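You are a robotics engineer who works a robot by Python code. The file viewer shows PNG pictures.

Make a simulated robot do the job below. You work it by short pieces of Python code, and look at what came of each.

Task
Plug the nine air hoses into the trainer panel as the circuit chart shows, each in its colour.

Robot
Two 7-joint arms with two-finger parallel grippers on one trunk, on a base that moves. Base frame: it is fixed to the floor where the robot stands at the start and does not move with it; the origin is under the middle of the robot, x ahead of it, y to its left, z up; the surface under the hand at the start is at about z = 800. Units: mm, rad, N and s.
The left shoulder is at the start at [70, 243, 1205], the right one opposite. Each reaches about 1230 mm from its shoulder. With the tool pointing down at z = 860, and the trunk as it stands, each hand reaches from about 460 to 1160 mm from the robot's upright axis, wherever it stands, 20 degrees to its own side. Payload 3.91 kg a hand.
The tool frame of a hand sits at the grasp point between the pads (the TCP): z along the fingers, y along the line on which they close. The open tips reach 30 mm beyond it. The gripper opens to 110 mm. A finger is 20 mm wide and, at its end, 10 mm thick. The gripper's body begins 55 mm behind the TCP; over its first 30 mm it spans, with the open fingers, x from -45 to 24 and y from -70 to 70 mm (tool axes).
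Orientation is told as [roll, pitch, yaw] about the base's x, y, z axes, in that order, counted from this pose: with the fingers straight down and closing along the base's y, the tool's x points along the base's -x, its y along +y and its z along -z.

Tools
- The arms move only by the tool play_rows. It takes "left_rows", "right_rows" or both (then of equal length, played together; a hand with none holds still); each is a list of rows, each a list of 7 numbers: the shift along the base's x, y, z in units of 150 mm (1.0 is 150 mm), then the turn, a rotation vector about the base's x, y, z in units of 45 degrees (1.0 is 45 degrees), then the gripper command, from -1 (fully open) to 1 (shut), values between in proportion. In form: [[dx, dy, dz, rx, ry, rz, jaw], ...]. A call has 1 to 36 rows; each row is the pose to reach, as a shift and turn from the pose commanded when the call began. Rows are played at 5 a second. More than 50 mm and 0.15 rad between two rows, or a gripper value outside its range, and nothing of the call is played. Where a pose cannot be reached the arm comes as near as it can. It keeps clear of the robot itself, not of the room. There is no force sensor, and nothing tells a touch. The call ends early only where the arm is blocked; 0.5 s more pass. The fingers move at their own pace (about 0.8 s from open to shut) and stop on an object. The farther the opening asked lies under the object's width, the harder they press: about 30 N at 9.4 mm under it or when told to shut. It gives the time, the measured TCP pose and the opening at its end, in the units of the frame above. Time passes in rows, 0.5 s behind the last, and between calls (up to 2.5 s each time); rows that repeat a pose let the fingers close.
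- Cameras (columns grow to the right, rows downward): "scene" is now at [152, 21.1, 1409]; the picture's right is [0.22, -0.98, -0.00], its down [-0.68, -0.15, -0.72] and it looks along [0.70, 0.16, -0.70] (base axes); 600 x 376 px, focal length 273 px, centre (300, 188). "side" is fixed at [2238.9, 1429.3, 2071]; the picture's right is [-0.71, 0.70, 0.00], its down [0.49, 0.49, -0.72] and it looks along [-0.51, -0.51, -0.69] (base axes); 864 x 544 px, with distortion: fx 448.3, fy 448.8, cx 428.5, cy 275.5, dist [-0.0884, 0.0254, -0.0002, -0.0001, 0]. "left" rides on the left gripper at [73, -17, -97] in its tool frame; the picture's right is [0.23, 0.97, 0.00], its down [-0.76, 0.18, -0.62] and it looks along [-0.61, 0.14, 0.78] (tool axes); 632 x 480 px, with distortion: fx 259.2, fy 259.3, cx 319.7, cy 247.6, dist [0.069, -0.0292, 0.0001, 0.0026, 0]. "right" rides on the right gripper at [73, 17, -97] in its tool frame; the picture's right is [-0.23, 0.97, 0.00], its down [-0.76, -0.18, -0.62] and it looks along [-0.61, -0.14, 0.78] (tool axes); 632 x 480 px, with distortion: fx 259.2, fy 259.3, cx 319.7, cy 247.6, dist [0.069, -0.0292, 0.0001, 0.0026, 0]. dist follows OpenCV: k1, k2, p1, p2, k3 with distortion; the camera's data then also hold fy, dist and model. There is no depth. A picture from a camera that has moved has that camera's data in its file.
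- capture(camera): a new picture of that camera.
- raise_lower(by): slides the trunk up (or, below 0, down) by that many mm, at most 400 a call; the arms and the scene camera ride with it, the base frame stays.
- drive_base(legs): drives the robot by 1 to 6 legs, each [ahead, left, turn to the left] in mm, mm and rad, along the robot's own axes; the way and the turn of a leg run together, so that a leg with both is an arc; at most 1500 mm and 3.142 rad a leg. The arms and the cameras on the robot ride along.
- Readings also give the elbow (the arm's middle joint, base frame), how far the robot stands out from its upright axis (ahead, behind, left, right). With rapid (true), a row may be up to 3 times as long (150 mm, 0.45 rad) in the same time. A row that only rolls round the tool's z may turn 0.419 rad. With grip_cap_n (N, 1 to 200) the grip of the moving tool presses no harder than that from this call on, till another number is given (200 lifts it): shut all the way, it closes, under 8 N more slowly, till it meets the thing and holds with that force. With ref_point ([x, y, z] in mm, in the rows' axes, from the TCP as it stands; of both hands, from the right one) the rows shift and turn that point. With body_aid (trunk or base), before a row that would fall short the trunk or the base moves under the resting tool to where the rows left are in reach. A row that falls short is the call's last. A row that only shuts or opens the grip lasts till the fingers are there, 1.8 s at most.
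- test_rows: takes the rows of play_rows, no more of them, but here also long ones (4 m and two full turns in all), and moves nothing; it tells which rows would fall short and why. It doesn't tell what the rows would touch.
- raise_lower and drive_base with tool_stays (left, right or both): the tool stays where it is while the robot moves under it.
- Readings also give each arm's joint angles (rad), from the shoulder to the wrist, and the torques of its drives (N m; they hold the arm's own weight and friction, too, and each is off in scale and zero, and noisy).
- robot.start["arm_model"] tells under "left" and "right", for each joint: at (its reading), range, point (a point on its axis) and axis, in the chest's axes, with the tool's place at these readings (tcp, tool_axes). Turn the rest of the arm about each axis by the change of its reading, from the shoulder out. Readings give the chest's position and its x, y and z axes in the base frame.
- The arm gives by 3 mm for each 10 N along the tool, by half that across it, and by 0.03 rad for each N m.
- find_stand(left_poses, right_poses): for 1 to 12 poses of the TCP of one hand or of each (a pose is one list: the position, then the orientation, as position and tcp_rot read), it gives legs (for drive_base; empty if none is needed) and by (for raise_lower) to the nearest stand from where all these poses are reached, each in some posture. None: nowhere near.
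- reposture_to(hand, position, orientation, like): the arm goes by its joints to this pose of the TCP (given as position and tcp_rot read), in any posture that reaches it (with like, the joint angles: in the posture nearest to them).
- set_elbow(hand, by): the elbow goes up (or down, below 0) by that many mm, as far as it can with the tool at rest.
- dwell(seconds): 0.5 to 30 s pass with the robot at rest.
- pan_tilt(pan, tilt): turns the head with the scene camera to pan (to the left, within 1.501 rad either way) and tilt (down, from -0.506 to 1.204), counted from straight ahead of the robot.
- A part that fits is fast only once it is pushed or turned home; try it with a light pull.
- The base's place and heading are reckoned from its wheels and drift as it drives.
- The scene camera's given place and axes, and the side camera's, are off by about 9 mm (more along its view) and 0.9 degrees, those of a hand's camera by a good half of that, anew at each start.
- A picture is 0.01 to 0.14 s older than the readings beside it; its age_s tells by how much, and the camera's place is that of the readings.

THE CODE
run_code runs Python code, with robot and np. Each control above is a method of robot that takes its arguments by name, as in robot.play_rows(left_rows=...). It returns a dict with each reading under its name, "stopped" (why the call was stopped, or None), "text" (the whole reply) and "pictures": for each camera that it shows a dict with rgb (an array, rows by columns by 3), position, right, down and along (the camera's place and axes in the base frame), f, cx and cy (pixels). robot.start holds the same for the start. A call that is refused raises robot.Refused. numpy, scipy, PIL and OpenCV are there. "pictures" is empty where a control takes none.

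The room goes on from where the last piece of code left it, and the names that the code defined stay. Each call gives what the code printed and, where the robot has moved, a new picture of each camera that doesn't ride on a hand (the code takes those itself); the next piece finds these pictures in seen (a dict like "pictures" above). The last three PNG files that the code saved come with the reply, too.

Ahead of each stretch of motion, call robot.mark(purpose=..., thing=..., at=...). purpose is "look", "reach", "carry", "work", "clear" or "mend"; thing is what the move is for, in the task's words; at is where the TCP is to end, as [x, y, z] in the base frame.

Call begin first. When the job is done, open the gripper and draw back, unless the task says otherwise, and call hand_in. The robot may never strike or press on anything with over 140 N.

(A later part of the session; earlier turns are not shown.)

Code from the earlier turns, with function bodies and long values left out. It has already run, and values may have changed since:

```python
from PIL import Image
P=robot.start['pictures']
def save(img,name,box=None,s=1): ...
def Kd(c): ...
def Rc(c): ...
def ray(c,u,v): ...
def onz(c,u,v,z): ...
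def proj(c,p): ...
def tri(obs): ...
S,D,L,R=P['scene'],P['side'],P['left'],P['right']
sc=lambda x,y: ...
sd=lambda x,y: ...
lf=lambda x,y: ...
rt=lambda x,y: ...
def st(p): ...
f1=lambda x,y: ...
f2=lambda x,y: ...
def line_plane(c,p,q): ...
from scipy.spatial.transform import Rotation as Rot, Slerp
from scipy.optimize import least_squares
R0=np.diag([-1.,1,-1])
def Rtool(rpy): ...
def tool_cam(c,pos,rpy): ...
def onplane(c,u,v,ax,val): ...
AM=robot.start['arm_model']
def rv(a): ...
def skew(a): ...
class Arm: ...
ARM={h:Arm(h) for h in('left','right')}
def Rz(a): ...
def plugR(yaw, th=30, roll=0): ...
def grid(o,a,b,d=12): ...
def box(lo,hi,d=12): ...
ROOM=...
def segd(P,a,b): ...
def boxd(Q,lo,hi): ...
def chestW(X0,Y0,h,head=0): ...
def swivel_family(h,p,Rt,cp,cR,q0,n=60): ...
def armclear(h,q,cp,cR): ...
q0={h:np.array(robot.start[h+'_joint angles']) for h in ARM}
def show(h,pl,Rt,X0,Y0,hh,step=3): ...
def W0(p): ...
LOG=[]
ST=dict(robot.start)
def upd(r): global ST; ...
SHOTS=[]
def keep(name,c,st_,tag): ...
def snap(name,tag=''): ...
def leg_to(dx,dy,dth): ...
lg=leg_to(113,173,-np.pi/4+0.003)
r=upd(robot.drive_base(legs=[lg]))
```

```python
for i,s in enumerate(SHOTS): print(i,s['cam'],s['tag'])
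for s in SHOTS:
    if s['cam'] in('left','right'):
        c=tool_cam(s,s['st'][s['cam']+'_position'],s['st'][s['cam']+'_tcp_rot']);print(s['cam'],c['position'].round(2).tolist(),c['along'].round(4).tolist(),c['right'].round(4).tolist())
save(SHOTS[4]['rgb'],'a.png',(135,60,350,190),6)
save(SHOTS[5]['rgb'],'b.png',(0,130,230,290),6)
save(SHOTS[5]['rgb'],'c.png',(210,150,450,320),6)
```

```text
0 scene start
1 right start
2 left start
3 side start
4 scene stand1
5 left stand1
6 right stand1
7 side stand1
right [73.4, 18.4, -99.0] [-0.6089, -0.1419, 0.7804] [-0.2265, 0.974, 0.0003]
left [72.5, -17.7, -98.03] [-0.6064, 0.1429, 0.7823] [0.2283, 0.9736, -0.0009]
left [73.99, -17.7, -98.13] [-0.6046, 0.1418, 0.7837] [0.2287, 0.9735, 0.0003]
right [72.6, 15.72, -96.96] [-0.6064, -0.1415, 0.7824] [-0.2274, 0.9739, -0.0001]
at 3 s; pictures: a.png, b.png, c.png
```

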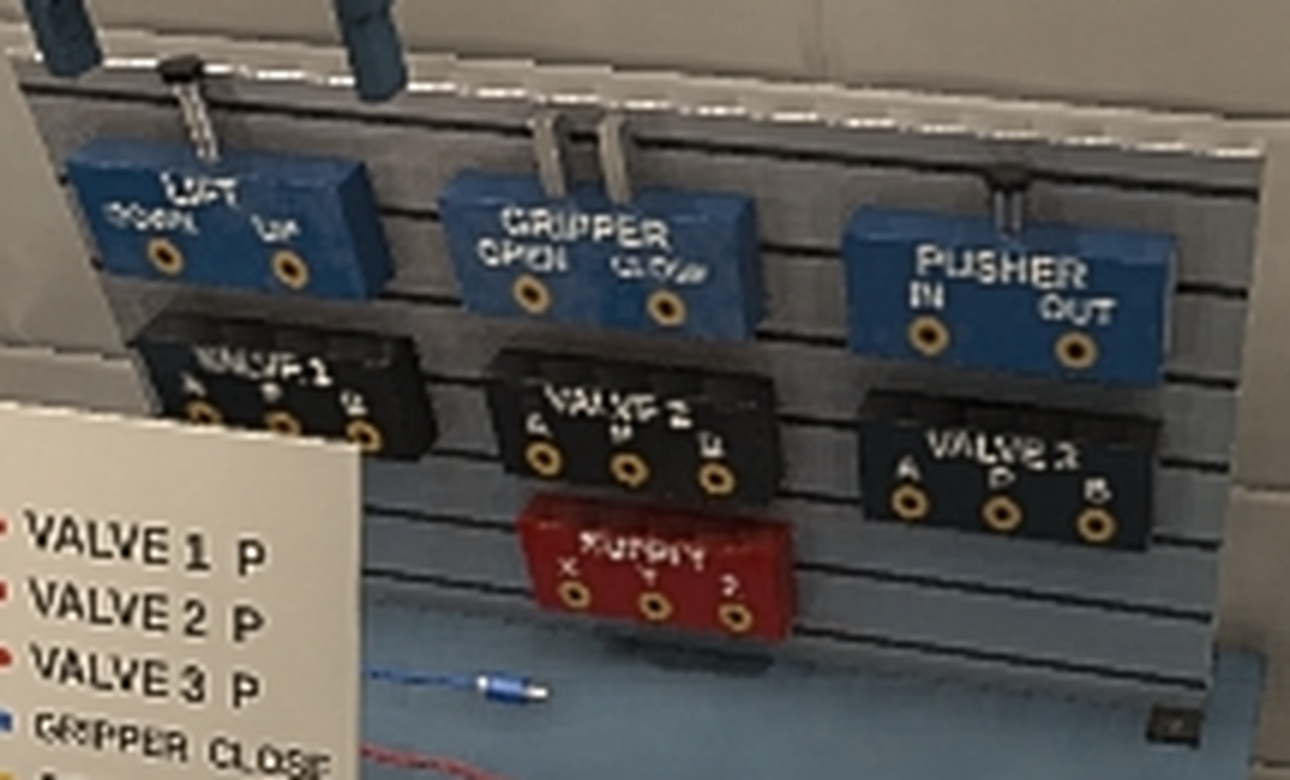

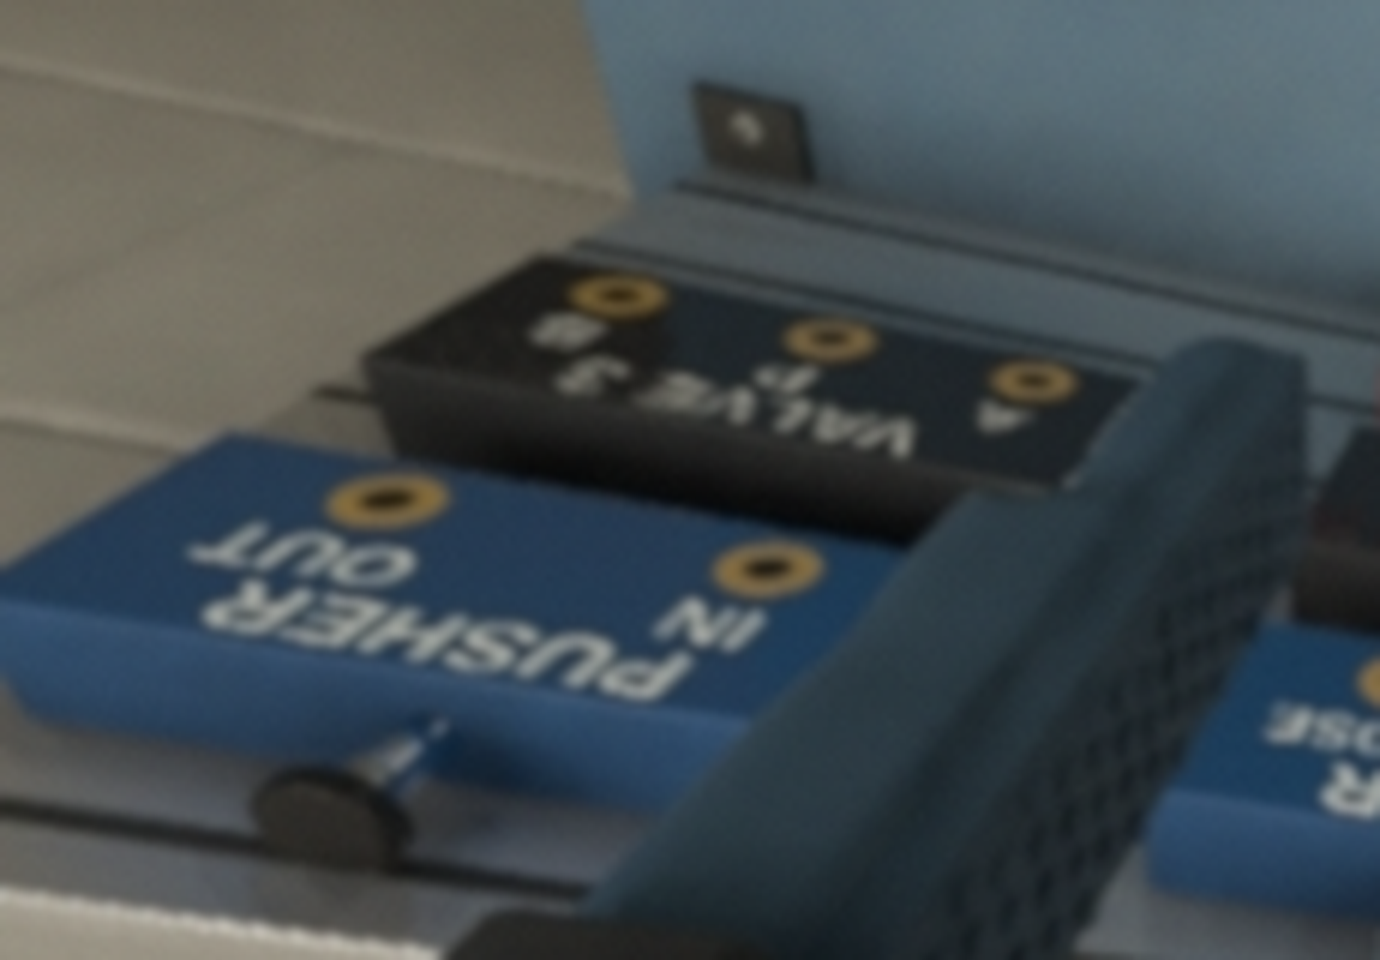

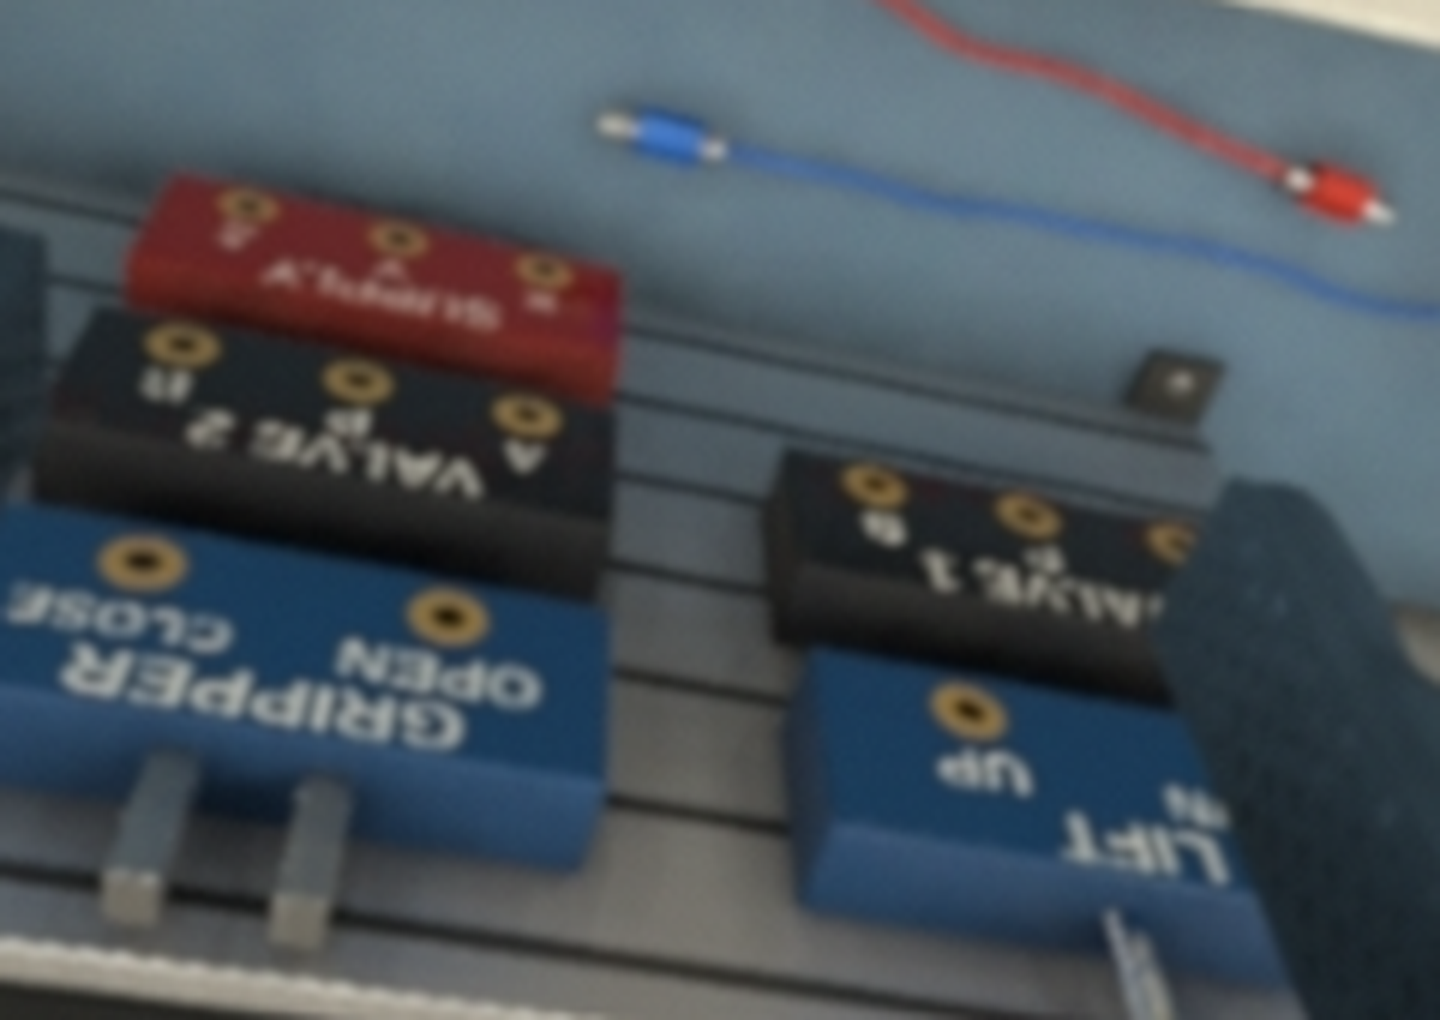

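```python
from scipy import ndimage as ndi
XF=771.
PORT={'OUT':[340,1028],'IN':[412,1028],'CLOSE':[545,1028],'OPEN':[617,1028],'UP':[750,1028],'DOWN':[822,1028],
'3B':[327,935],'3P':[375,935],'3A':[423,935],'2B':[535,935],'2P':[583,935],'2A':[631,935],'1B':[740,935],'1P':[788,935],'1A':[836,935],'Z':[530,850],'Y':[578,850],'X':[626,850]}
LM={k:np.array([XF,v[0],v[1]],float) for k,v in PORT.items()}
def cr(x0,y0,s): return lambda x,y:(x0+x/s-.5,y0+y/s-.5)
def addobs(i,f,d):
    SHOTS[i].setdefault('obs',{})
    for k,v in d.items(): SHOTS[i]['obs'][k]=(*f(*v),0.6)
addobs(4,cr(135,60,6),{'DOWN':(165,256),'UP':(289,270),'OPEN':(532,294),'CLOSE':(666,308),'IN':(929,336),'OUT':(1076,350),'2A':(544,458),'2P':(629,468),'2B':(716,479),'3A':(909,501),'3P':(1001,513),'3B':(1095,524),'X':(574,594),'Y':(654,605),'Z':(735,617),'footR':(1175,726)})
addobs(4,cr(0,0,2),{'chFR':(388,496),'chFL':(156,454),'chTR':(390,268),'chTL':(136,239),'chBR':(442,407),'redR':(536,408),'blu2R':(439,349),'yelR':(414,543),'bluR':(511,581),'bluL':(46,486),'tabFR':(643,646),'tabBR':(691,338),'pegTL':(1,226)})
addobs(5,cr(0,130,6),{'3B':(618,296),'3P':(829,339),'3A':(1033,381),'OUT':(387,500),'IN':(767,568),'footR':(745,125)})
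addobs(5,cr(210,150,6),{'Z':(247,206),'Y':(398,239),'X':(543,270),'2B':(183,344),'2P':(357,380),'2A':(527,415),'CLOSE':(142,562),'OPEN':(447,616),'1B':(874,484),'1P':(1028,514),'1A':(1178,541),'UP':(969,710),'footL':(1180,382),'blu2R':(669,137),'redL':(1340,195)})
addobs(5,cr(0,0,2),{'redR':(434,179),'chTR':(598,241),'chTL':(1262,393),'chFL':(1129,55),'yelAR':(1060,499),'bluFR':(1140,535),'yelBR':(1233,504),'pegTR':(1151,472)})
addobs(6,cr(0,0,2),{'3B':(1218,201),'footR':(1029,202),'tabBR':(958,297)})
addobs(0,cr(200,30,4),{'DOWN':(634,196),'UP':(692,223),'OPEN':(813,282),'CLOSE':(888,319),'IN':(1051,398),'OUT':(1155,450),'1B':(683,334),'2A':(771,385),'2P':(816,411),'2B':(865,440),'3A':(982,507),'3P':(1042,542),'3B':(1107,580),'X':(749,474),'Y':(790,501),'Z':(835,531),'footR':(1097,752),
 'redR':(775,688),'yelR':(448,760),'bluR':(540,908),'yelL':(104,371),'bluL':(130,435),'blu2R':(682,511),'chFR':(463,677),'chFL':(247,459),'chTR':(649,315),'chTL':(370,156),'chBR':(624,599),'pegTL':(250,96),'tabBR':(1214,750)})
addobs(1,cr(0,0,2),{'OUT':(605,353),'IN':(692,403),'3B':(598,294),'3P':(650,326),'3A':(698,356),'CLOSE':(828,481),'OPEN':(893,517),'footR':(557,233),'redR':(798,191),'chFR':(1107,59),'chTR':(1146,346),'chBR':(928,254),'tabBR':(486,279)})
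addobs(2,cr(0,0,2),{'UP':(28,642),'yelR':(236,72),'yelL':(670,581),'bluL':(636,513),'chFR':(273,202),'chFL':(540,486)})
addobs(3,cr(300,90,3.5),{'bluR':(588,266),'bluL':(623,532),'yelR':(579,310),'yelL':(609,601),'redR':(414,283),'blu2R':(343,354),'bluFR':(217,688),'yelAR':(254,605),'yelBR':(273,727),'chTR':(443,174),'chTL':(441,320),'chFL':(555,483),'pegTL':(351,580),'pegTR':(371,396),'tabFR':(603,220),'footL':(293,443)})
for i,s in enumerate(SHOTS): s['stand']=0 if i<4 else 1
CAL={k:np.zeros(6) for k in('scene','left','right','side')}   # mount corrections: shift (cam axes, mm), turn (rad)
STAND={0:np.array([0,0,np.pi/4]),1:np.array([0,0,np.pi/4])}    # odometry frame -> W
def camW(s,cal=None,stand=None,dn=None):
    cal=CAL[s['cam']] if cal is None else cal
    if s['cam']=='side': T=np.array([0,0,np.pi/4])
    else: T=STAND[s['stand']] if stand is None else stand
    Rw=Rz(T[2]);Rm=Rot.from_matrix(Rc(s)).as_matrix() if 'Rm' not in s else s['Rm'];s['Rm']=Rm
    p=Rw@(s['position']+Rm@cal[:3])+[T[0],T[1],0];Rm=Rw@Rm@rv(cal[3:])
    if dn is None: dn=s.get('dn')
    if dn is not None: p=p+dn[:3];Rm=rv(dn[3:])@Rm
    c={k:s[k] for k in('f','fy','cx','cy','dist','rgb') if k in s};c.update(position=p,right=Rm[:,0],down=Rm[:,1],along=Rm[:,2]);return c
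def proj(c,p):
    q=(np.atleast_2d(np.asarray(p,float))-c['position'])@Rc(c);x=q[:,0]/q[:,2];y=q[:,1]/q[:,2]
    if 'dist' in c:
        k1,k2,p1,p2,k3=c['dist'];r2=np.minimum(x*x+y*y,3.0);g=1+k1*r2+k2*r2*r2
        x,y=x*g+2*p1*x*y+p2*(r2+2*x*x),y*g+p1*(r2+2*y*y)+2*p2*x*y
    return np.stack([c['f']*x+c['cx'],c.get('fy',c['f'])*y+c['cy']],1)
def findring(s,uv,P3,excl=None):
    # refine ring centre near pixel uv; P3 gives the local scale
    c=camW(s);J=np.stack([proj(c,P3+d)[0]-proj(c,P3-d)[0] for d in(np.array([0,.5,0]),np.array([0,0,.5]))],1)
    im=s['rgb'].astype(float);B=im[...,1]-im[...,2]+0.3*(im[...,0]-im[...,2])
    rad=int(np.abs(J).sum(1).max()*13+2);u0,v0=int(round(uv[0])),int(round(uv[1]))
    if u0-rad<0 or v0-rad<0 or u0+rad>=B.shape[1] or v0+rad>=B.shape[0]: return None
    patch=im[v0-rad:v0+rad+1,u0-rad:u0+rad+1];ss=4;g=(np.arange((2*rad+1)*ss)+.5)/ss-.5-rad
    U,V=np.meshgrid(g+u0,g+v0);Ji=np.linalg.inv(J)
    uu,vv=np.meshgrid(np.arange(-rad,rad+1)+u0,np.arange(-rad,rad+1)+v0)
    d=np.stack([uu-uv[0],vv-uv[1]],-1)@Ji.T;m=np.hypot(d[...,0],d[...,1])<13
    if excl is not None: m&=~excl[v0-rad:v0+rad+1,u0-rad:u0+rad+1]
    if m.sum()<12: return None
    Y=patch[m];sc_=np.sqrt(abs(np.linalg.det(J)))
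    def res(x):
        d=np.stack([U-x[0],V-x[1]],-1)@Ji.T;r=np.hypot(d[...,0],d[...,1]);e=0.3/sc_
        a=np.clip((x[2]-r)/e+.5,0,1);b=np.clip((x[2]*0.45-r)/e+.5,0,1)
        ch=[ndi.gaussian_filter(t,abs(x[3])*ss).reshape(2*rad+1,ss,2*rad+1,ss).mean((1,3))[m] for t in(a-b,b)]
        A=np.stack(ch+[np.ones(m.sum())],1);co=np.linalg.lstsq(A,Y,rcond=None)[0];res.co=co
        return np.r_[(A@co-Y).ravel(),(x[2]-10)*10,(x[3]-.7)*20]
    o=least_squares(res,[uv[0],uv[1],10,.7],diff_step=None,x_scale=[1,1,1,.3],loss='soft_l1',f_scale=8,max_nfev=25)
    rms=np.sqrt(np.mean(res(o.x)[:-2]**2));col=res.co[0]+res.co[2]
    return o.x,rms,col
for i in(0,1,2,4,5,6):
    s=SHOTS[i];out=[]
    for k,(u,v,w) in list(s['obs'].items()):
        if k in PORT and not(i==5 and k=='1A'):
            r=findring(s,(u,v),LM[k])
            if r is None: continue
            x,rms,col=r;out.append((k,round(x[0]-u,2),round(x[1]-v,2),round(x[2],1),round(rms,1)))
            if abs(x[0]-u)<1 and abs(x[1]-v)<1: s['obs'][k]=(x[0],x[1],0.2)
    print(i,[tuple(float(b) if not isinstance(b,str) else b for b in a) for a in out])
```

```text
0 [('DOWN', 0.35, 0.23, 9.1, 5.8), ('UP', 0.01, 0.32, 9.4, 6.1), ('OPEN', -0.05, 0.28, 9.2, 5.4), ('CLOSE', -0.02, 0.11, 9.1, 6.0), ('IN', 0.18, 0.3, 9.1, 5.8), ('OUT', 0.3, 0.01, 9.1, 6.1), ('1B', 0.16, 0.19, 9.1, 6.2), ('2A', 0.24, 0.23, 9.1, 7.4), ('2P', 0.2, 0.23, 9.3, 8.1), ('2B', 0.01, -0.06, 9.2, 7.1), ('3A', -0.0, 0.14, 9.1, 5.8), ('3P', 0.15, 0.18, 9.0, 6.4), ('3B', 0.3, 0.13, 9.0, 6.7), ('X', -0.05, 0.51, 8.9, 6.9), ('Y', 0.02, 0.53, 9.2, 7.5), ('Z', -0.21, 0.28, 9.0, 9.0)]
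1 [('OUT', 0.28, -0.07, 9.8, 4.8), ('IN', 0.27, 0.26, 9.8, 4.3), ('3B', -0.09, -0.02, 9.3, 4.0), ('3P', -0.46, 0.04, 9.4, 4.6), ('3A', -0.57, -0.23, 9.5, 3.3), ('CLOSE', 0.59, 0.32, 9.7, 4.1), ('OPEN', 0.08, 0.54, 9.9, 5.2)]
2 []
4 [('DOWN', -0.03, 0.03, 9.0, 6.7), ('UP', 0.13, -0.13, 9.2, 7.9), ('OPEN', -0.16, 0.06, 9.1, 5.6), ('CLOSE', 0.08, 0.08, 9.1, 7.4), ('IN', -0.09, -0.08, 9.2, 5.4), ('OUT', 0.0, 0.13, 9.0, 5.0), ('2A', 0.0, 0.08, 9.2, 7.4), ('2P', 0.07, 0.17, 9.1, 7.8), ('2B', 0.07, 0.03, 8.9, 7.9), ('3A', 0.1, 0.26, 9.1, 5.7), ('3P', 0.2, 0.13, 9.1, 5.2), ('3B', 0.15, 0.2, 9.1, 5.6), ('X', 0.14, 0.09, 9.0, 5.9), ('Y', 0.13, 0.15, 9.1, 6.5), ('Z', 0.14, -0.01, 9.1, 7.2)]
5 [('3B', 0.27, -0.02, 9.7, 4.7), ('3P', 0.28, 0.08, 9.7, 4.3), ('3A', 0.15, 0.04, 9.7, 3.4), ('OUT', 0.1, 0.13, 9.8, 4.0), ('IN', 0.11, 0.2, 9.8, 4.1), ('Z', 0.3, 0.09, 9.2, 5.3), ('Y', 0.13, 0.13, 9.4, 4.6), ('X', 0.11, 0.3, 9.3, 6.0), ('2B', -0.04, 0.26, 9.7, 4.3), ('2P', 0.22, 0.33, 9.7, 4.8), ('2A', 0.0, 0.23, 9.7, 4.1), ('CLOSE', 0.13, 0.12, 9.8, 4.6), ('OPEN', 0.22, 0.24, 9.6, 4.7), ('1B', 0.09, 0.33, 9.1, 7.1), ('1P', 0.05, 0.28, 9.2, 5.4), ('UP', 0.02, 0.27, 9.4, 5.3)]
6 [('3B', 1.35, -0.21, 9.5, 4.5)]
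at 3 s; pictures: none, as the robot has not moved
```

```python
def gam(img,g=0.55): return (255*(img/255.)**g).astype(np.uint8)
def tiles(items,name,cols=2):
    ims=[]
    for img,box,s in items:
        im=Image.fromarray(img).crop(box);ims.append(im.resize((int(im.width*s),int(im.height*s)),Image.BICUBIC))
    w=max(i.width for i in ims);h=max(i.height for i in ims);rows=(len(ims)+cols-1)//cols
    o=Image.new('RGB',(w*cols,h*rows))
    for n,i in enumerate(ims): o.paste(i,((n%cols)*w,(n//cols)*h))
    o.save(name)
tiles([(gam(SHOTS[2]['rgb']),(150,175,240,315),8),(gam(SHOTS[2]['rgb']),(395,220,485,360),8)],'a.png')
tiles([(gam(SHOTS[6]['rgb']),(150,200,240,340),8),(gam(SHOTS[6]['rgb']),(420,150,510,290),8)],'b.png')
tiles([(gam(SHOTS[7]['rgb'],.7),(395,0,465,130),9),(gam(SHOTS[4]['rgb'],.6),(105,0,205,80),7)],'c.png')
```

```text
at 3 s; pictures: a.png, b.png, c.png
```

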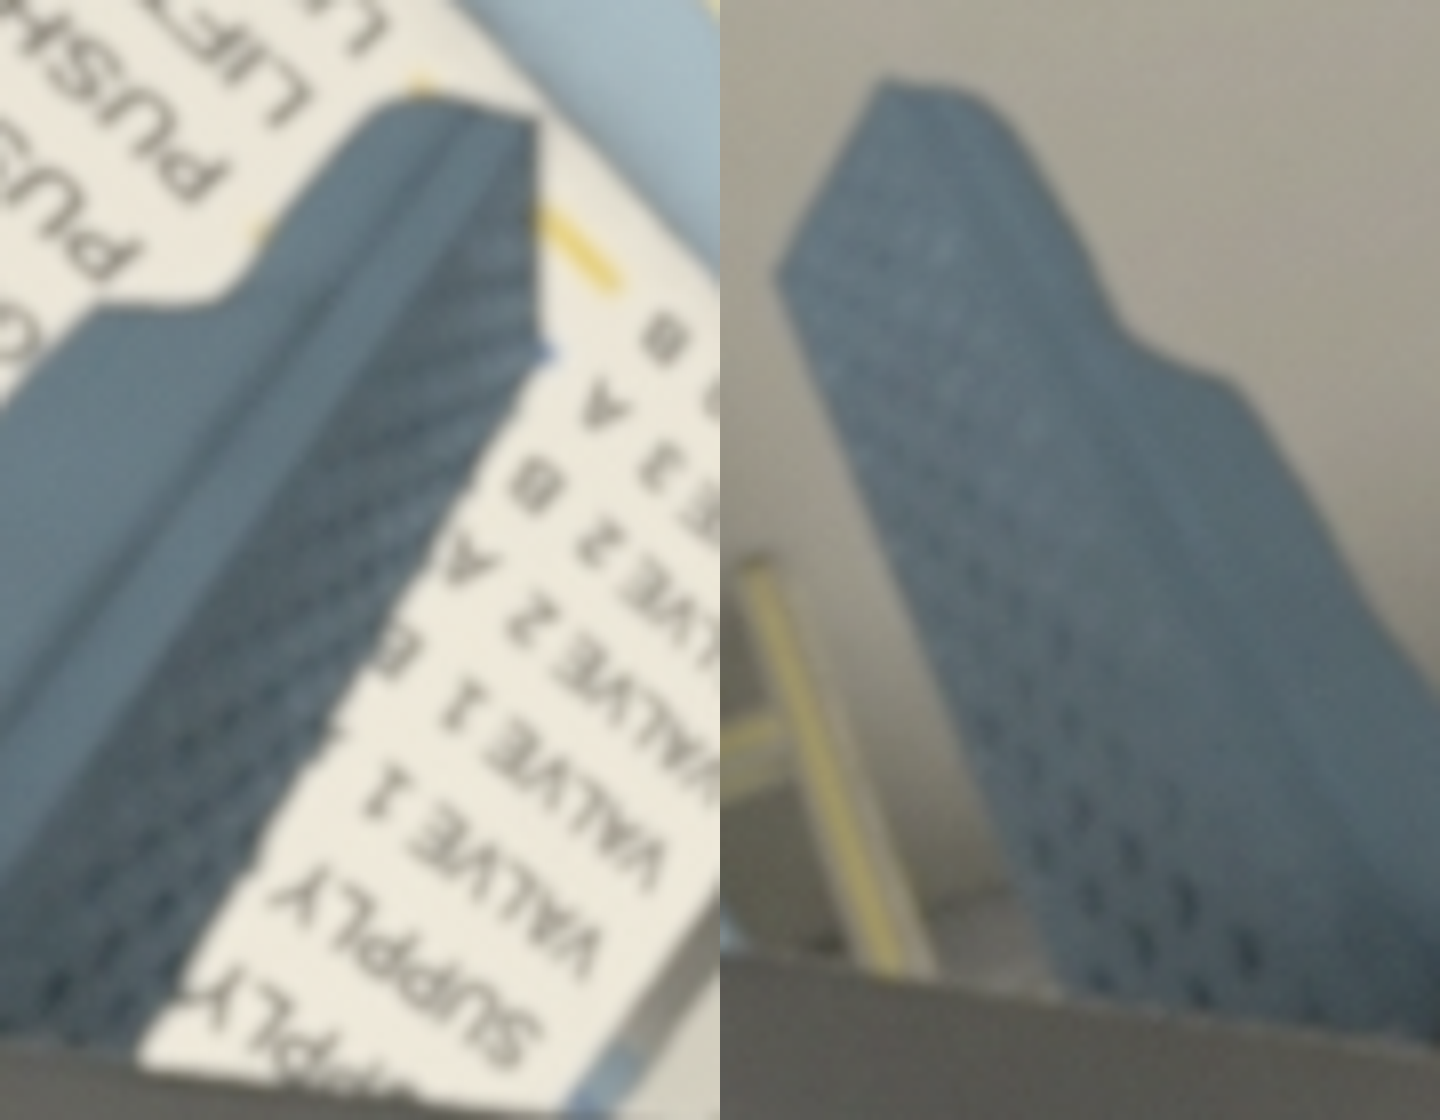

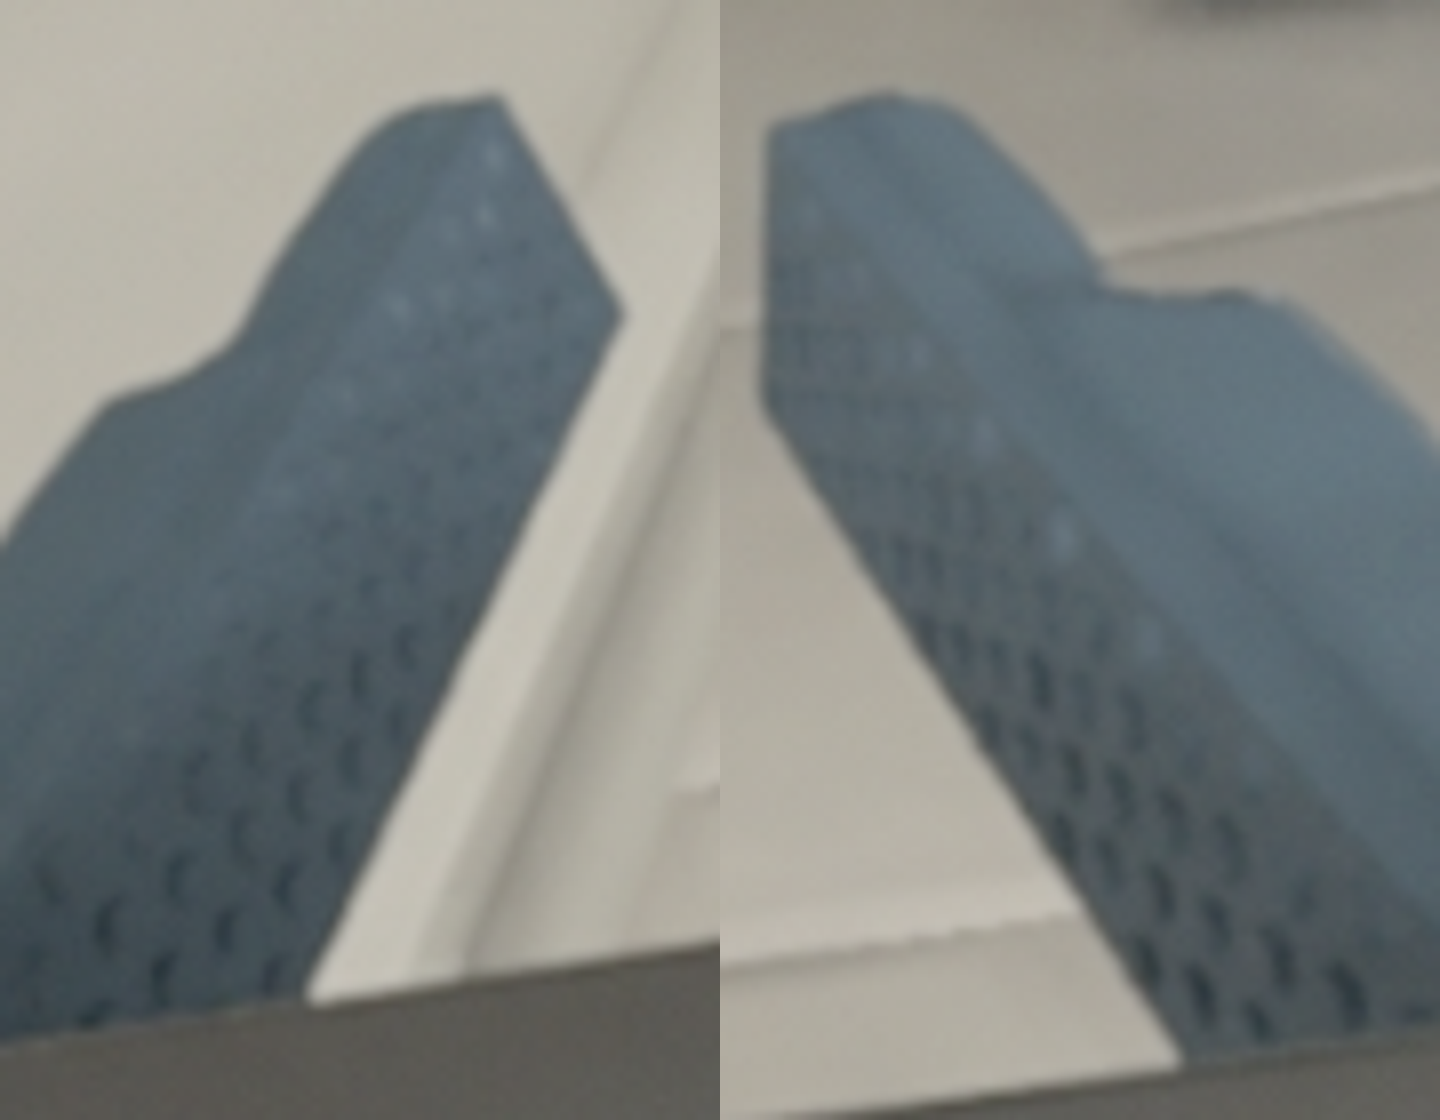

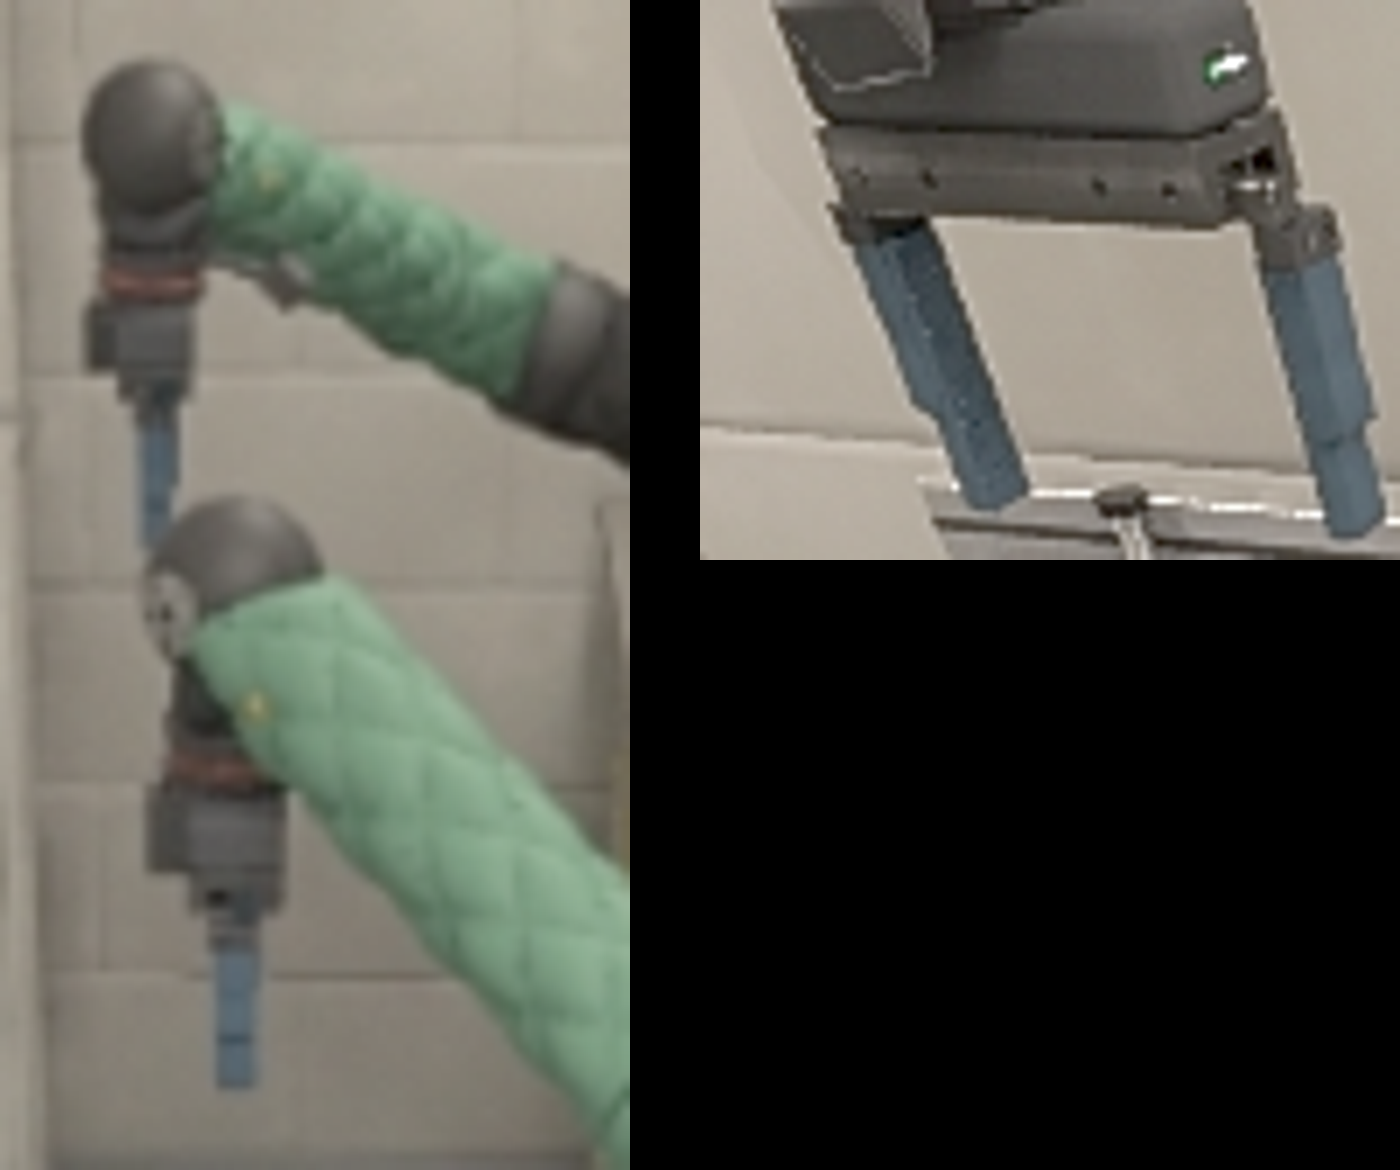

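```python
from scipy.sparse import lil_matrix
FING={'left':[(cr(150,175,8)(537,122),(1,-1,'t')),(cr(150,175,8)(540,355),(-1,-1,'t')),(cr(150,175,8)(140,1050),(-1,-1,'e')),(cr(395,220,8)(165,75),(1,1,'t')),(cr(395,220,8)(57,275),(-1,1,'t')),(cr(395,220,8)(345,992),(-1,1,'e'))],
'right':[(cr(150,200,8)(497,93),(1,-1,'t')),(cr(150,200,8)(626,313),(-1,-1,'t')),(cr(150,200,8)(308,1000),(-1,-1,'e')),(cr(420,150,8)(48,127),(1,1,'t')),(cr(420,150,8)(41,402),(-1,1,'t')),(cr(420,150,8)(463,1065),(-1,1,'e'))]}
NOM={}
def nominal():
    for h in ARM:
        cs=[];seen_=set()
        for s in SHOTS:
            if s['cam']==h and tuple(s['st'][h+'_position']) not in seen_:
                seen_.add(tuple(s['st'][h+'_position']));cs.append(tool_cam(s,s['st'][h+'_position'],s['st'][h+'_tcp_rot']))
        p0=np.array([73,-17 if h=='left' else 17,-97.])
        p=(np.sum([c['position'] for c in cs],0)+12*p0)/(len(cs)+12)
        Rm=Rot.from_matrix([Rc(c) for c in cs]).mean().as_matrix();NOM[h]=(p,Rm)
nominal()
def camT(h,cal=None,rgb=None):
    cal=CAL[h] if cal is None else cal;p,Rm=NOM[h];p=p+Rm@cal[:3];Rm=Rm@rv(cal[3:])
    c={k:P[h][k] for k in('f','fy','cx','cy','dist')};c.update(position=p,right=Rm[:,0],down=Rm[:,1],along=Rm[:,2],rgb=rgb);return c
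PAD=np.array([10,29.5]);ZT=np.array([800.]);RP=8.5
ONTAB={'chFR':1,'chFL':1,'chBR':1,'tabFR':0,'tabBR':0}
for s in SHOTS:
    for k in s.get('obs',{}):
        if k not in LM:
            o=[(camW(t),*t['obs'][k][:2]) for t in SHOTS if k in t.get('obs',{})]
            LM[k]=tri(o)[0] if len(o)>1 else onz(*o[0],808)
def isplug(k): return k[:3] in('red','blu','yel')
def BA(verbose=True,shots=None):
    sh=[s for s in (SHOTS if shots is None else shots) if s.get('obs')]
    names=sorted({k for s in sh for k in s['obs']});idx={};x0=[];sc_=[]
    def add(key,v,scale): idx[key]=slice(len(x0),len(x0)+len(v));x0.extend(v);sc_.extend(scale)
    s6=[1,1,1,.003,.003,.003]
    for k in names: add(('L',k),LM[k],[1]*3)
    for k in CAL: add(('C',k),CAL[k],s6)
    stands=sorted({s['stand'] for s in sh})
    for k in stands: add(('S',k),STAND[k],[1,1,.002])
    for i,s in enumerate(sh): add(('N',i),s.get('dn',np.zeros(6)),s6)
    add('pad',PAD,[1,1]);add('zt',ZT,[1])
    blocks=[]
    for i,s in enumerate(sh):
        ks=list(s['obs']);ob=np.array([s['obs'][k] for k in ks])
        def f(x,s=s,ks=ks,ob=ob,i=i):
            dn=x[idx['N',i]];c=camW(s,x[idx['C',s['cam']]],x[idx['S',s['stand']]],dn)
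            e=(proj(c,[x[idx['L',k]] for k in ks])-ob[:,:2])/ob[:,2:]
            return np.r_[e.ravel(),dn[:3]/SN[s['cam']][0],dn[3:]/SN[s['cam']][1]]
        blocks.append((f,[('N',i),('C',s['cam']),('S',s['stand'])]+[('L',k) for k in ks]))
    for k in CAL:
        sg=np.array([4,4,7,.008,.008,.008]) if k in ARM else np.array([7,7,12,.012,.012,.012])
        blocks.append((lambda x,k=k,sg=sg:x[idx['C',k]]/sg,[('C',k)]))
    for h in ARM:
        def f(x,h=h):
            c=camT(h,x[idx['C',h]]);hw,zt=x[idx['pad']];o=[]
            for uv,(sx,sy,kind) in FING[h]:
                if kind=='t': o+=list((proj(c,[sx*hw,sy*54.95,zt])[0]-uv)/0.5)
                else:
                    ln=proj(c,[[sx*hw,sy*54.95,z] for z in np.linspace(-45,0,46)]);j=np.argmin(np.linalg.norm(ln[:-1]-uv,axis=1));d=ln[j+1]-ln[j];d/=np.linalg.norm(d);o.append((d[0]*(uv[1]-ln[j][1])-d[1]*(uv[0]-ln[j][0]))/0.6)
            return np.array(o)
        blocks.append((f,[('C',h),'pad']))
    blocks.append((lambda x:(x[idx['pad']]-[10,29.7])/[.7,1.0],['pad']))
    for k in stands:
        if k-1 in stands: blocks.append((lambda x,k=k:(x[idx['S',k]]-x[idx['S',k-1]])/[15,15,.02],[('S',k),('S',k-1)]))
    for k in names:
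        if k in PORT: blocks.append((lambda x,k=k:np.array([(x[idx['L',k]][0]-XF)/0.1]),[('L',k)]))
        if k in ONTAB: blocks.append((lambda x,k=k:np.array([(x[idx['L',k]][2]-x[idx['zt']][0]-ONTAB[k])/1]),[('L',k),'zt']))
        if isplug(k): blocks.append((lambda x,k=k:np.array([(x[idx['L',k]][2]-x[idx['zt']][0]-RP)/.7]),[('L',k),'zt']))
    blocks.append((lambda x:np.array([(x[idx['L','3P']][1]-375)/.1]),[('L','3P')]))
    for grp in(['3B','3P','3A'],['2B','2P','2A'],['1B','1P','1A'],['Z','Y','X'],['OUT','IN'],['CLOSE','OPEN'],['UP','DOWN']):
        def f(x,g=grp):
            Q=np.array([x[idx['L',k]] for k in g]);o=list(np.diff(Q[:,2])/.1)
            if len(g)==3:o.append((Q[0,1]+Q[2,1]-2*Q[1,1])/.1)
            return np.array(o)
        blocks.append((f,[('L',k) for k in grp]))
    for f,keys in EXTRA: blocks.append((lambda x,f=f,keys=keys:np.atleast_1d(f(*[x[idx[k]] for k in keys])),keys))
    x=np.array(x0,float);sc_=np.array(sc_)
    for it in range(8):
        rs=[];Js=[]
        for f,keys in blocks:
            r=f(x);J=np.zeros((len(r),len(x)))
            for key in set(keys):
                for j in range(idx[key].start,idx[key].stop):
                    x[j]+=sc_[j]*1e-3;J[:,j]=(f(x)-r)/1e-3;x[j]-=sc_[j]*1e-3
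            w=(1+(r/2.5)**2)**-.25;rs.append(r*w);Js.append(J*w[:,None])
        r=np.concatenate(rs);J=np.vstack(Js);Hh=J.T@J+1e-8*np.eye(len(x));d=-np.linalg.solve(Hh,J.T@r);x+=d*sc_
        if np.abs(d).max()<0.02:break
    sd_=np.sqrt(np.diag(np.linalg.inv(Hh)))*sc_
    for k in names: LM[k]=x[idx['L',k]].copy()
    for k in CAL: CAL[k]=x[idx['C',k]].copy()
    for k in stands: STAND[k]=x[idx['S',k]].copy()
    for i,s in enumerate(sh): s['dn']=x[idx['N',i]].copy()
    PAD[:]=x[idx['pad']];ZT[:]=x[idx['zt']]
    print('rms',np.sqrt(np.mean(r**2)).round(2),'pad',PAD,'table',ZT,sd_[idx['zt']])
    if verbose:
        for k in CAL: print(k,CAL[k][:3],np.degrees(CAL[k][3:]).round(2).tolist(),'sd',sd_[idx['C',k]][:3],np.degrees(sd_[idx['C',k]][3:]).round(2).tolist())
        for k in stands: print('stand',k,STAND[k][:2],round(np.degrees(STAND[k][2]),2))
        for i,s in enumerate(sh):
            c=camW(s);e={k:np.linalg.norm(proj(c,LM[k])[0]-v[:2]) for k,v in s['obs'].items()};w=max(e,key=e.get)
            print(s['cam'],s['tag'],'dn',s['dn'][:3],(s['dn'][3:]*1000),'med',round(np.median(list(e.values())),2),'worst',w,round(e[w],1))
SN={'left':(1.,.002),'right':(1.,.002),'scene':(1.,.002),'side':(.01,.00001)};EXTRA=[]
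BA()
for k in LM: print(k,LM[k],end='; ')
```

```text
rms 0.44 pad [ 9.3 29.5] table [800.6] [1.8]
scene [ -4.    1.2 -10.2] [0.84, 0.07, 0.41] sd [2.1 2.2 1.7] [0.15, 0.15, 0.12]
left [ 0.8 -5.8 -1.3] [0.47, 0.12, 0.16] sd [0.3 0.7 0.8] [0.12, 0.12, 0.09]
right [2.1 0.5 8.2] [-0.39, -0.07, -0.09] sd [0.4 0.7 0.8] [0.14, 0.14, 0.09]
side [ 0.  -3.3  2.4] [-0.07, 0.1, -0.4] sd [5.3 5.4 8.1] [0.15, 0.16, 0.19]
stand 0 [-1.9 -1.2] 45.0
stand 1 [ 3.3 -1.3] 46.24
scene start dn [-0.1  0.8 -0.2] [ 0.1  0.3 -0.1] med 0.06 worst pegTL 1.8
right start dn [ 0.1 -0.5 -0.3] [-1.4 -0.4 -0.2] med 0.1 worst chFR 0.8
left start dn [-0.1 -0.2 -0.1] [-1.8  0.4  1.3] med 0.29 worst chFR 0.4
side start dn [-0. -0.  0.] [0. 0. 0.] med 0.3 worst chFL 1.2
scene stand1 dn [-0.6 -0.5  0.2] [-0.1 -0.5 -0. ] med 0.08 worst pegTL 0.7
left stand1 dn [0.7 0.3 0.1] [ 0.  -0.8 -0.1] med 0.07 worst 1A 0.7
right stand1 dn [-0.1  0.3  0.2] [0.7 0.1 0.5] med 0.43 worst footR 0.5
OUT [ 771.   340.1 1037.3]; IN [ 771.   410.2 1037.3]; CLOSE [ 771.   540.3 1037.2]; OPEN [ 771.   610.3 1037.2]; UP [ 771.   740.1 1037.1]; DOWN [ 771.   810.  1037.1]; 3B [771.  327.  942.3]; 3P [771.  375.  942.3]; 3A [771.  423.  942.3]; 2B [771.  527.1 942.4]; 2P [771.  575.  942.4]; 2A [771.  623.  942.4]; 1B [771.  726.9 942.4]; 1P [771.  774.5 942.4]; 1A [771.  822.2 942.4]; Z [771.  526.9 852.3]; Y [771.  574.9 852.3]; X [771.  622.8 852.3]; footR [785.  280.  805.8]; redR [637.4 452.5 808.6]; yelR [385.5 531.4 808.7]; bluR [364.3 397.2 809. ]; yelL [ 384.3 1186.8  809.1]; bluL [ 358.3 1054.   809. ]; blu2R [733.8 656.6 809. ]; chFR [442.6 598.6 802.6]; chFL [438.9 957.2 802.8]; chTR [ 593.4  599.5 1063.5]; chTL [ 589.   959.1 1061.2]; chBR [612.7 599.3 801.7]; pegTL [ 678.9 1359.1  991.1]; tabBR [864.5 236.2 800.3]; bluFR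 [ 838.8 1336.7  808.8]; yelAR [ 810.3 1198.4  809. ]; yelBR [ 769.1 1401.8  809.3]; pegTR [ 673.5 1029.5  994.3]; tabFR [328.9 236.4 800.6]; footL [786.5 868.9 803.8]; redL [702.5 886.8 809.1];
at 3 s; pictures: none, as the robot has not moved
```

```python
NOMP={'OUT':(340,185),'IN':(410,185),'CLOSE':(540,185),'OPEN':(610,185),'UP':(740,185),'DOWN':(810,185)}
for v,y in(('3',375),('2',575),('1',775)):
    for n,d in(('B',-48),('P',0),('A',48)): NOMP[v+n]=(y+d,90)
NOMP.update(Z=(527,0),Y=(575,0),X=(623,0))
EXTRA=[((lambda a,b,k=k:np.array([a[1]-NOMP[k][0],a[2]-b[2]-(NOMP[k][1]-90)])/.15),[('L',k),('L','3P')]) for k in NOMP if k!='3P']
BA(False)
ROOM['chart']=np.vstack([grid([440,598,802],[0,362,0],[153,0,261],8),grid([440,598,803],[0,362,0],[173,0,0],8)])
ROOM['peg']=grid([572,1028,802],[0,335,0],[105,0,191],10)
ROOM['panel']=np.vstack([box([803,265,800],[823,885,1125],10)]+[box([771,y-76,z-17],[803,y+76,z+53],8) for y,z in[(375,942),(575,942),(775,942),(375,1037),(575,1037),(775,1037),(575,852)]]+[box([775,y-20,1090],[800,y+20,1135],8) for y in(375,575,775)])
CUR=1
robot.mark(purpose='reach',thing='red hose in front of the panel',at=[768,-131,835])
r=upd(robot.raise_lower(by=200,tool_stays='both'));print(r['text'])
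def snaps(tag,cams=('scene','left','right','side')):
    o={}
    for n in cams: o[n]=snap(n,tag);o[n]['stand']=CUR
    return o
C=snaps('raised')
```

```text
rms 0.43 pad [ 9.3 29.5] table [800.7] [1.4]
t: 6.3
left_position: [873.0, -8.7, 1226.3]
left_tcp_rot: [-0.002, 0.001, -0.802]
left_gripper_width: 109.8
left_joint angles: [1.257, 1.225, -1.159, 2.046, 1.525, -1.716, 0.794]
left_joint torques: [27.99, 11.1, 13.3, 2.2, 0.36, -0.49, 0.01]
left_elbow: [843.0, 493.8, 1349.9]
right_position: [424.4, -525.7, 1269.4]
right_tcp_rot: [-0.002, 0.001, -0.8]
right_gripper_width: 109.9
right_joint angles: [1.415, 0.941, -1.25, 1.957, -1.59, 1.782, -2.145]
right_joint torques: [39.62, 5.59, 15.58, 2.62, 0.16, 0.15, -0.49]
right_elbow: [-72.6, -577.5, 1363.4]
trunk travel left (down, up): [-850.0, 90.0]
robot x, y, heading: [116.3, 177.4, -0.805]
stands out: [783.0, 270.0, 832.0, 749.0]
chest position: [123.6, 171.0, 1402.0]
chest axes: [[0.6962, -0.7178, -0.0085], [0.7178, 0.6962, -0.0009], [0.0065, -0.0054, 1.0]]
head pan, tilt: [0.216, 0.763]
at 6 s; pictures: scene, side
```

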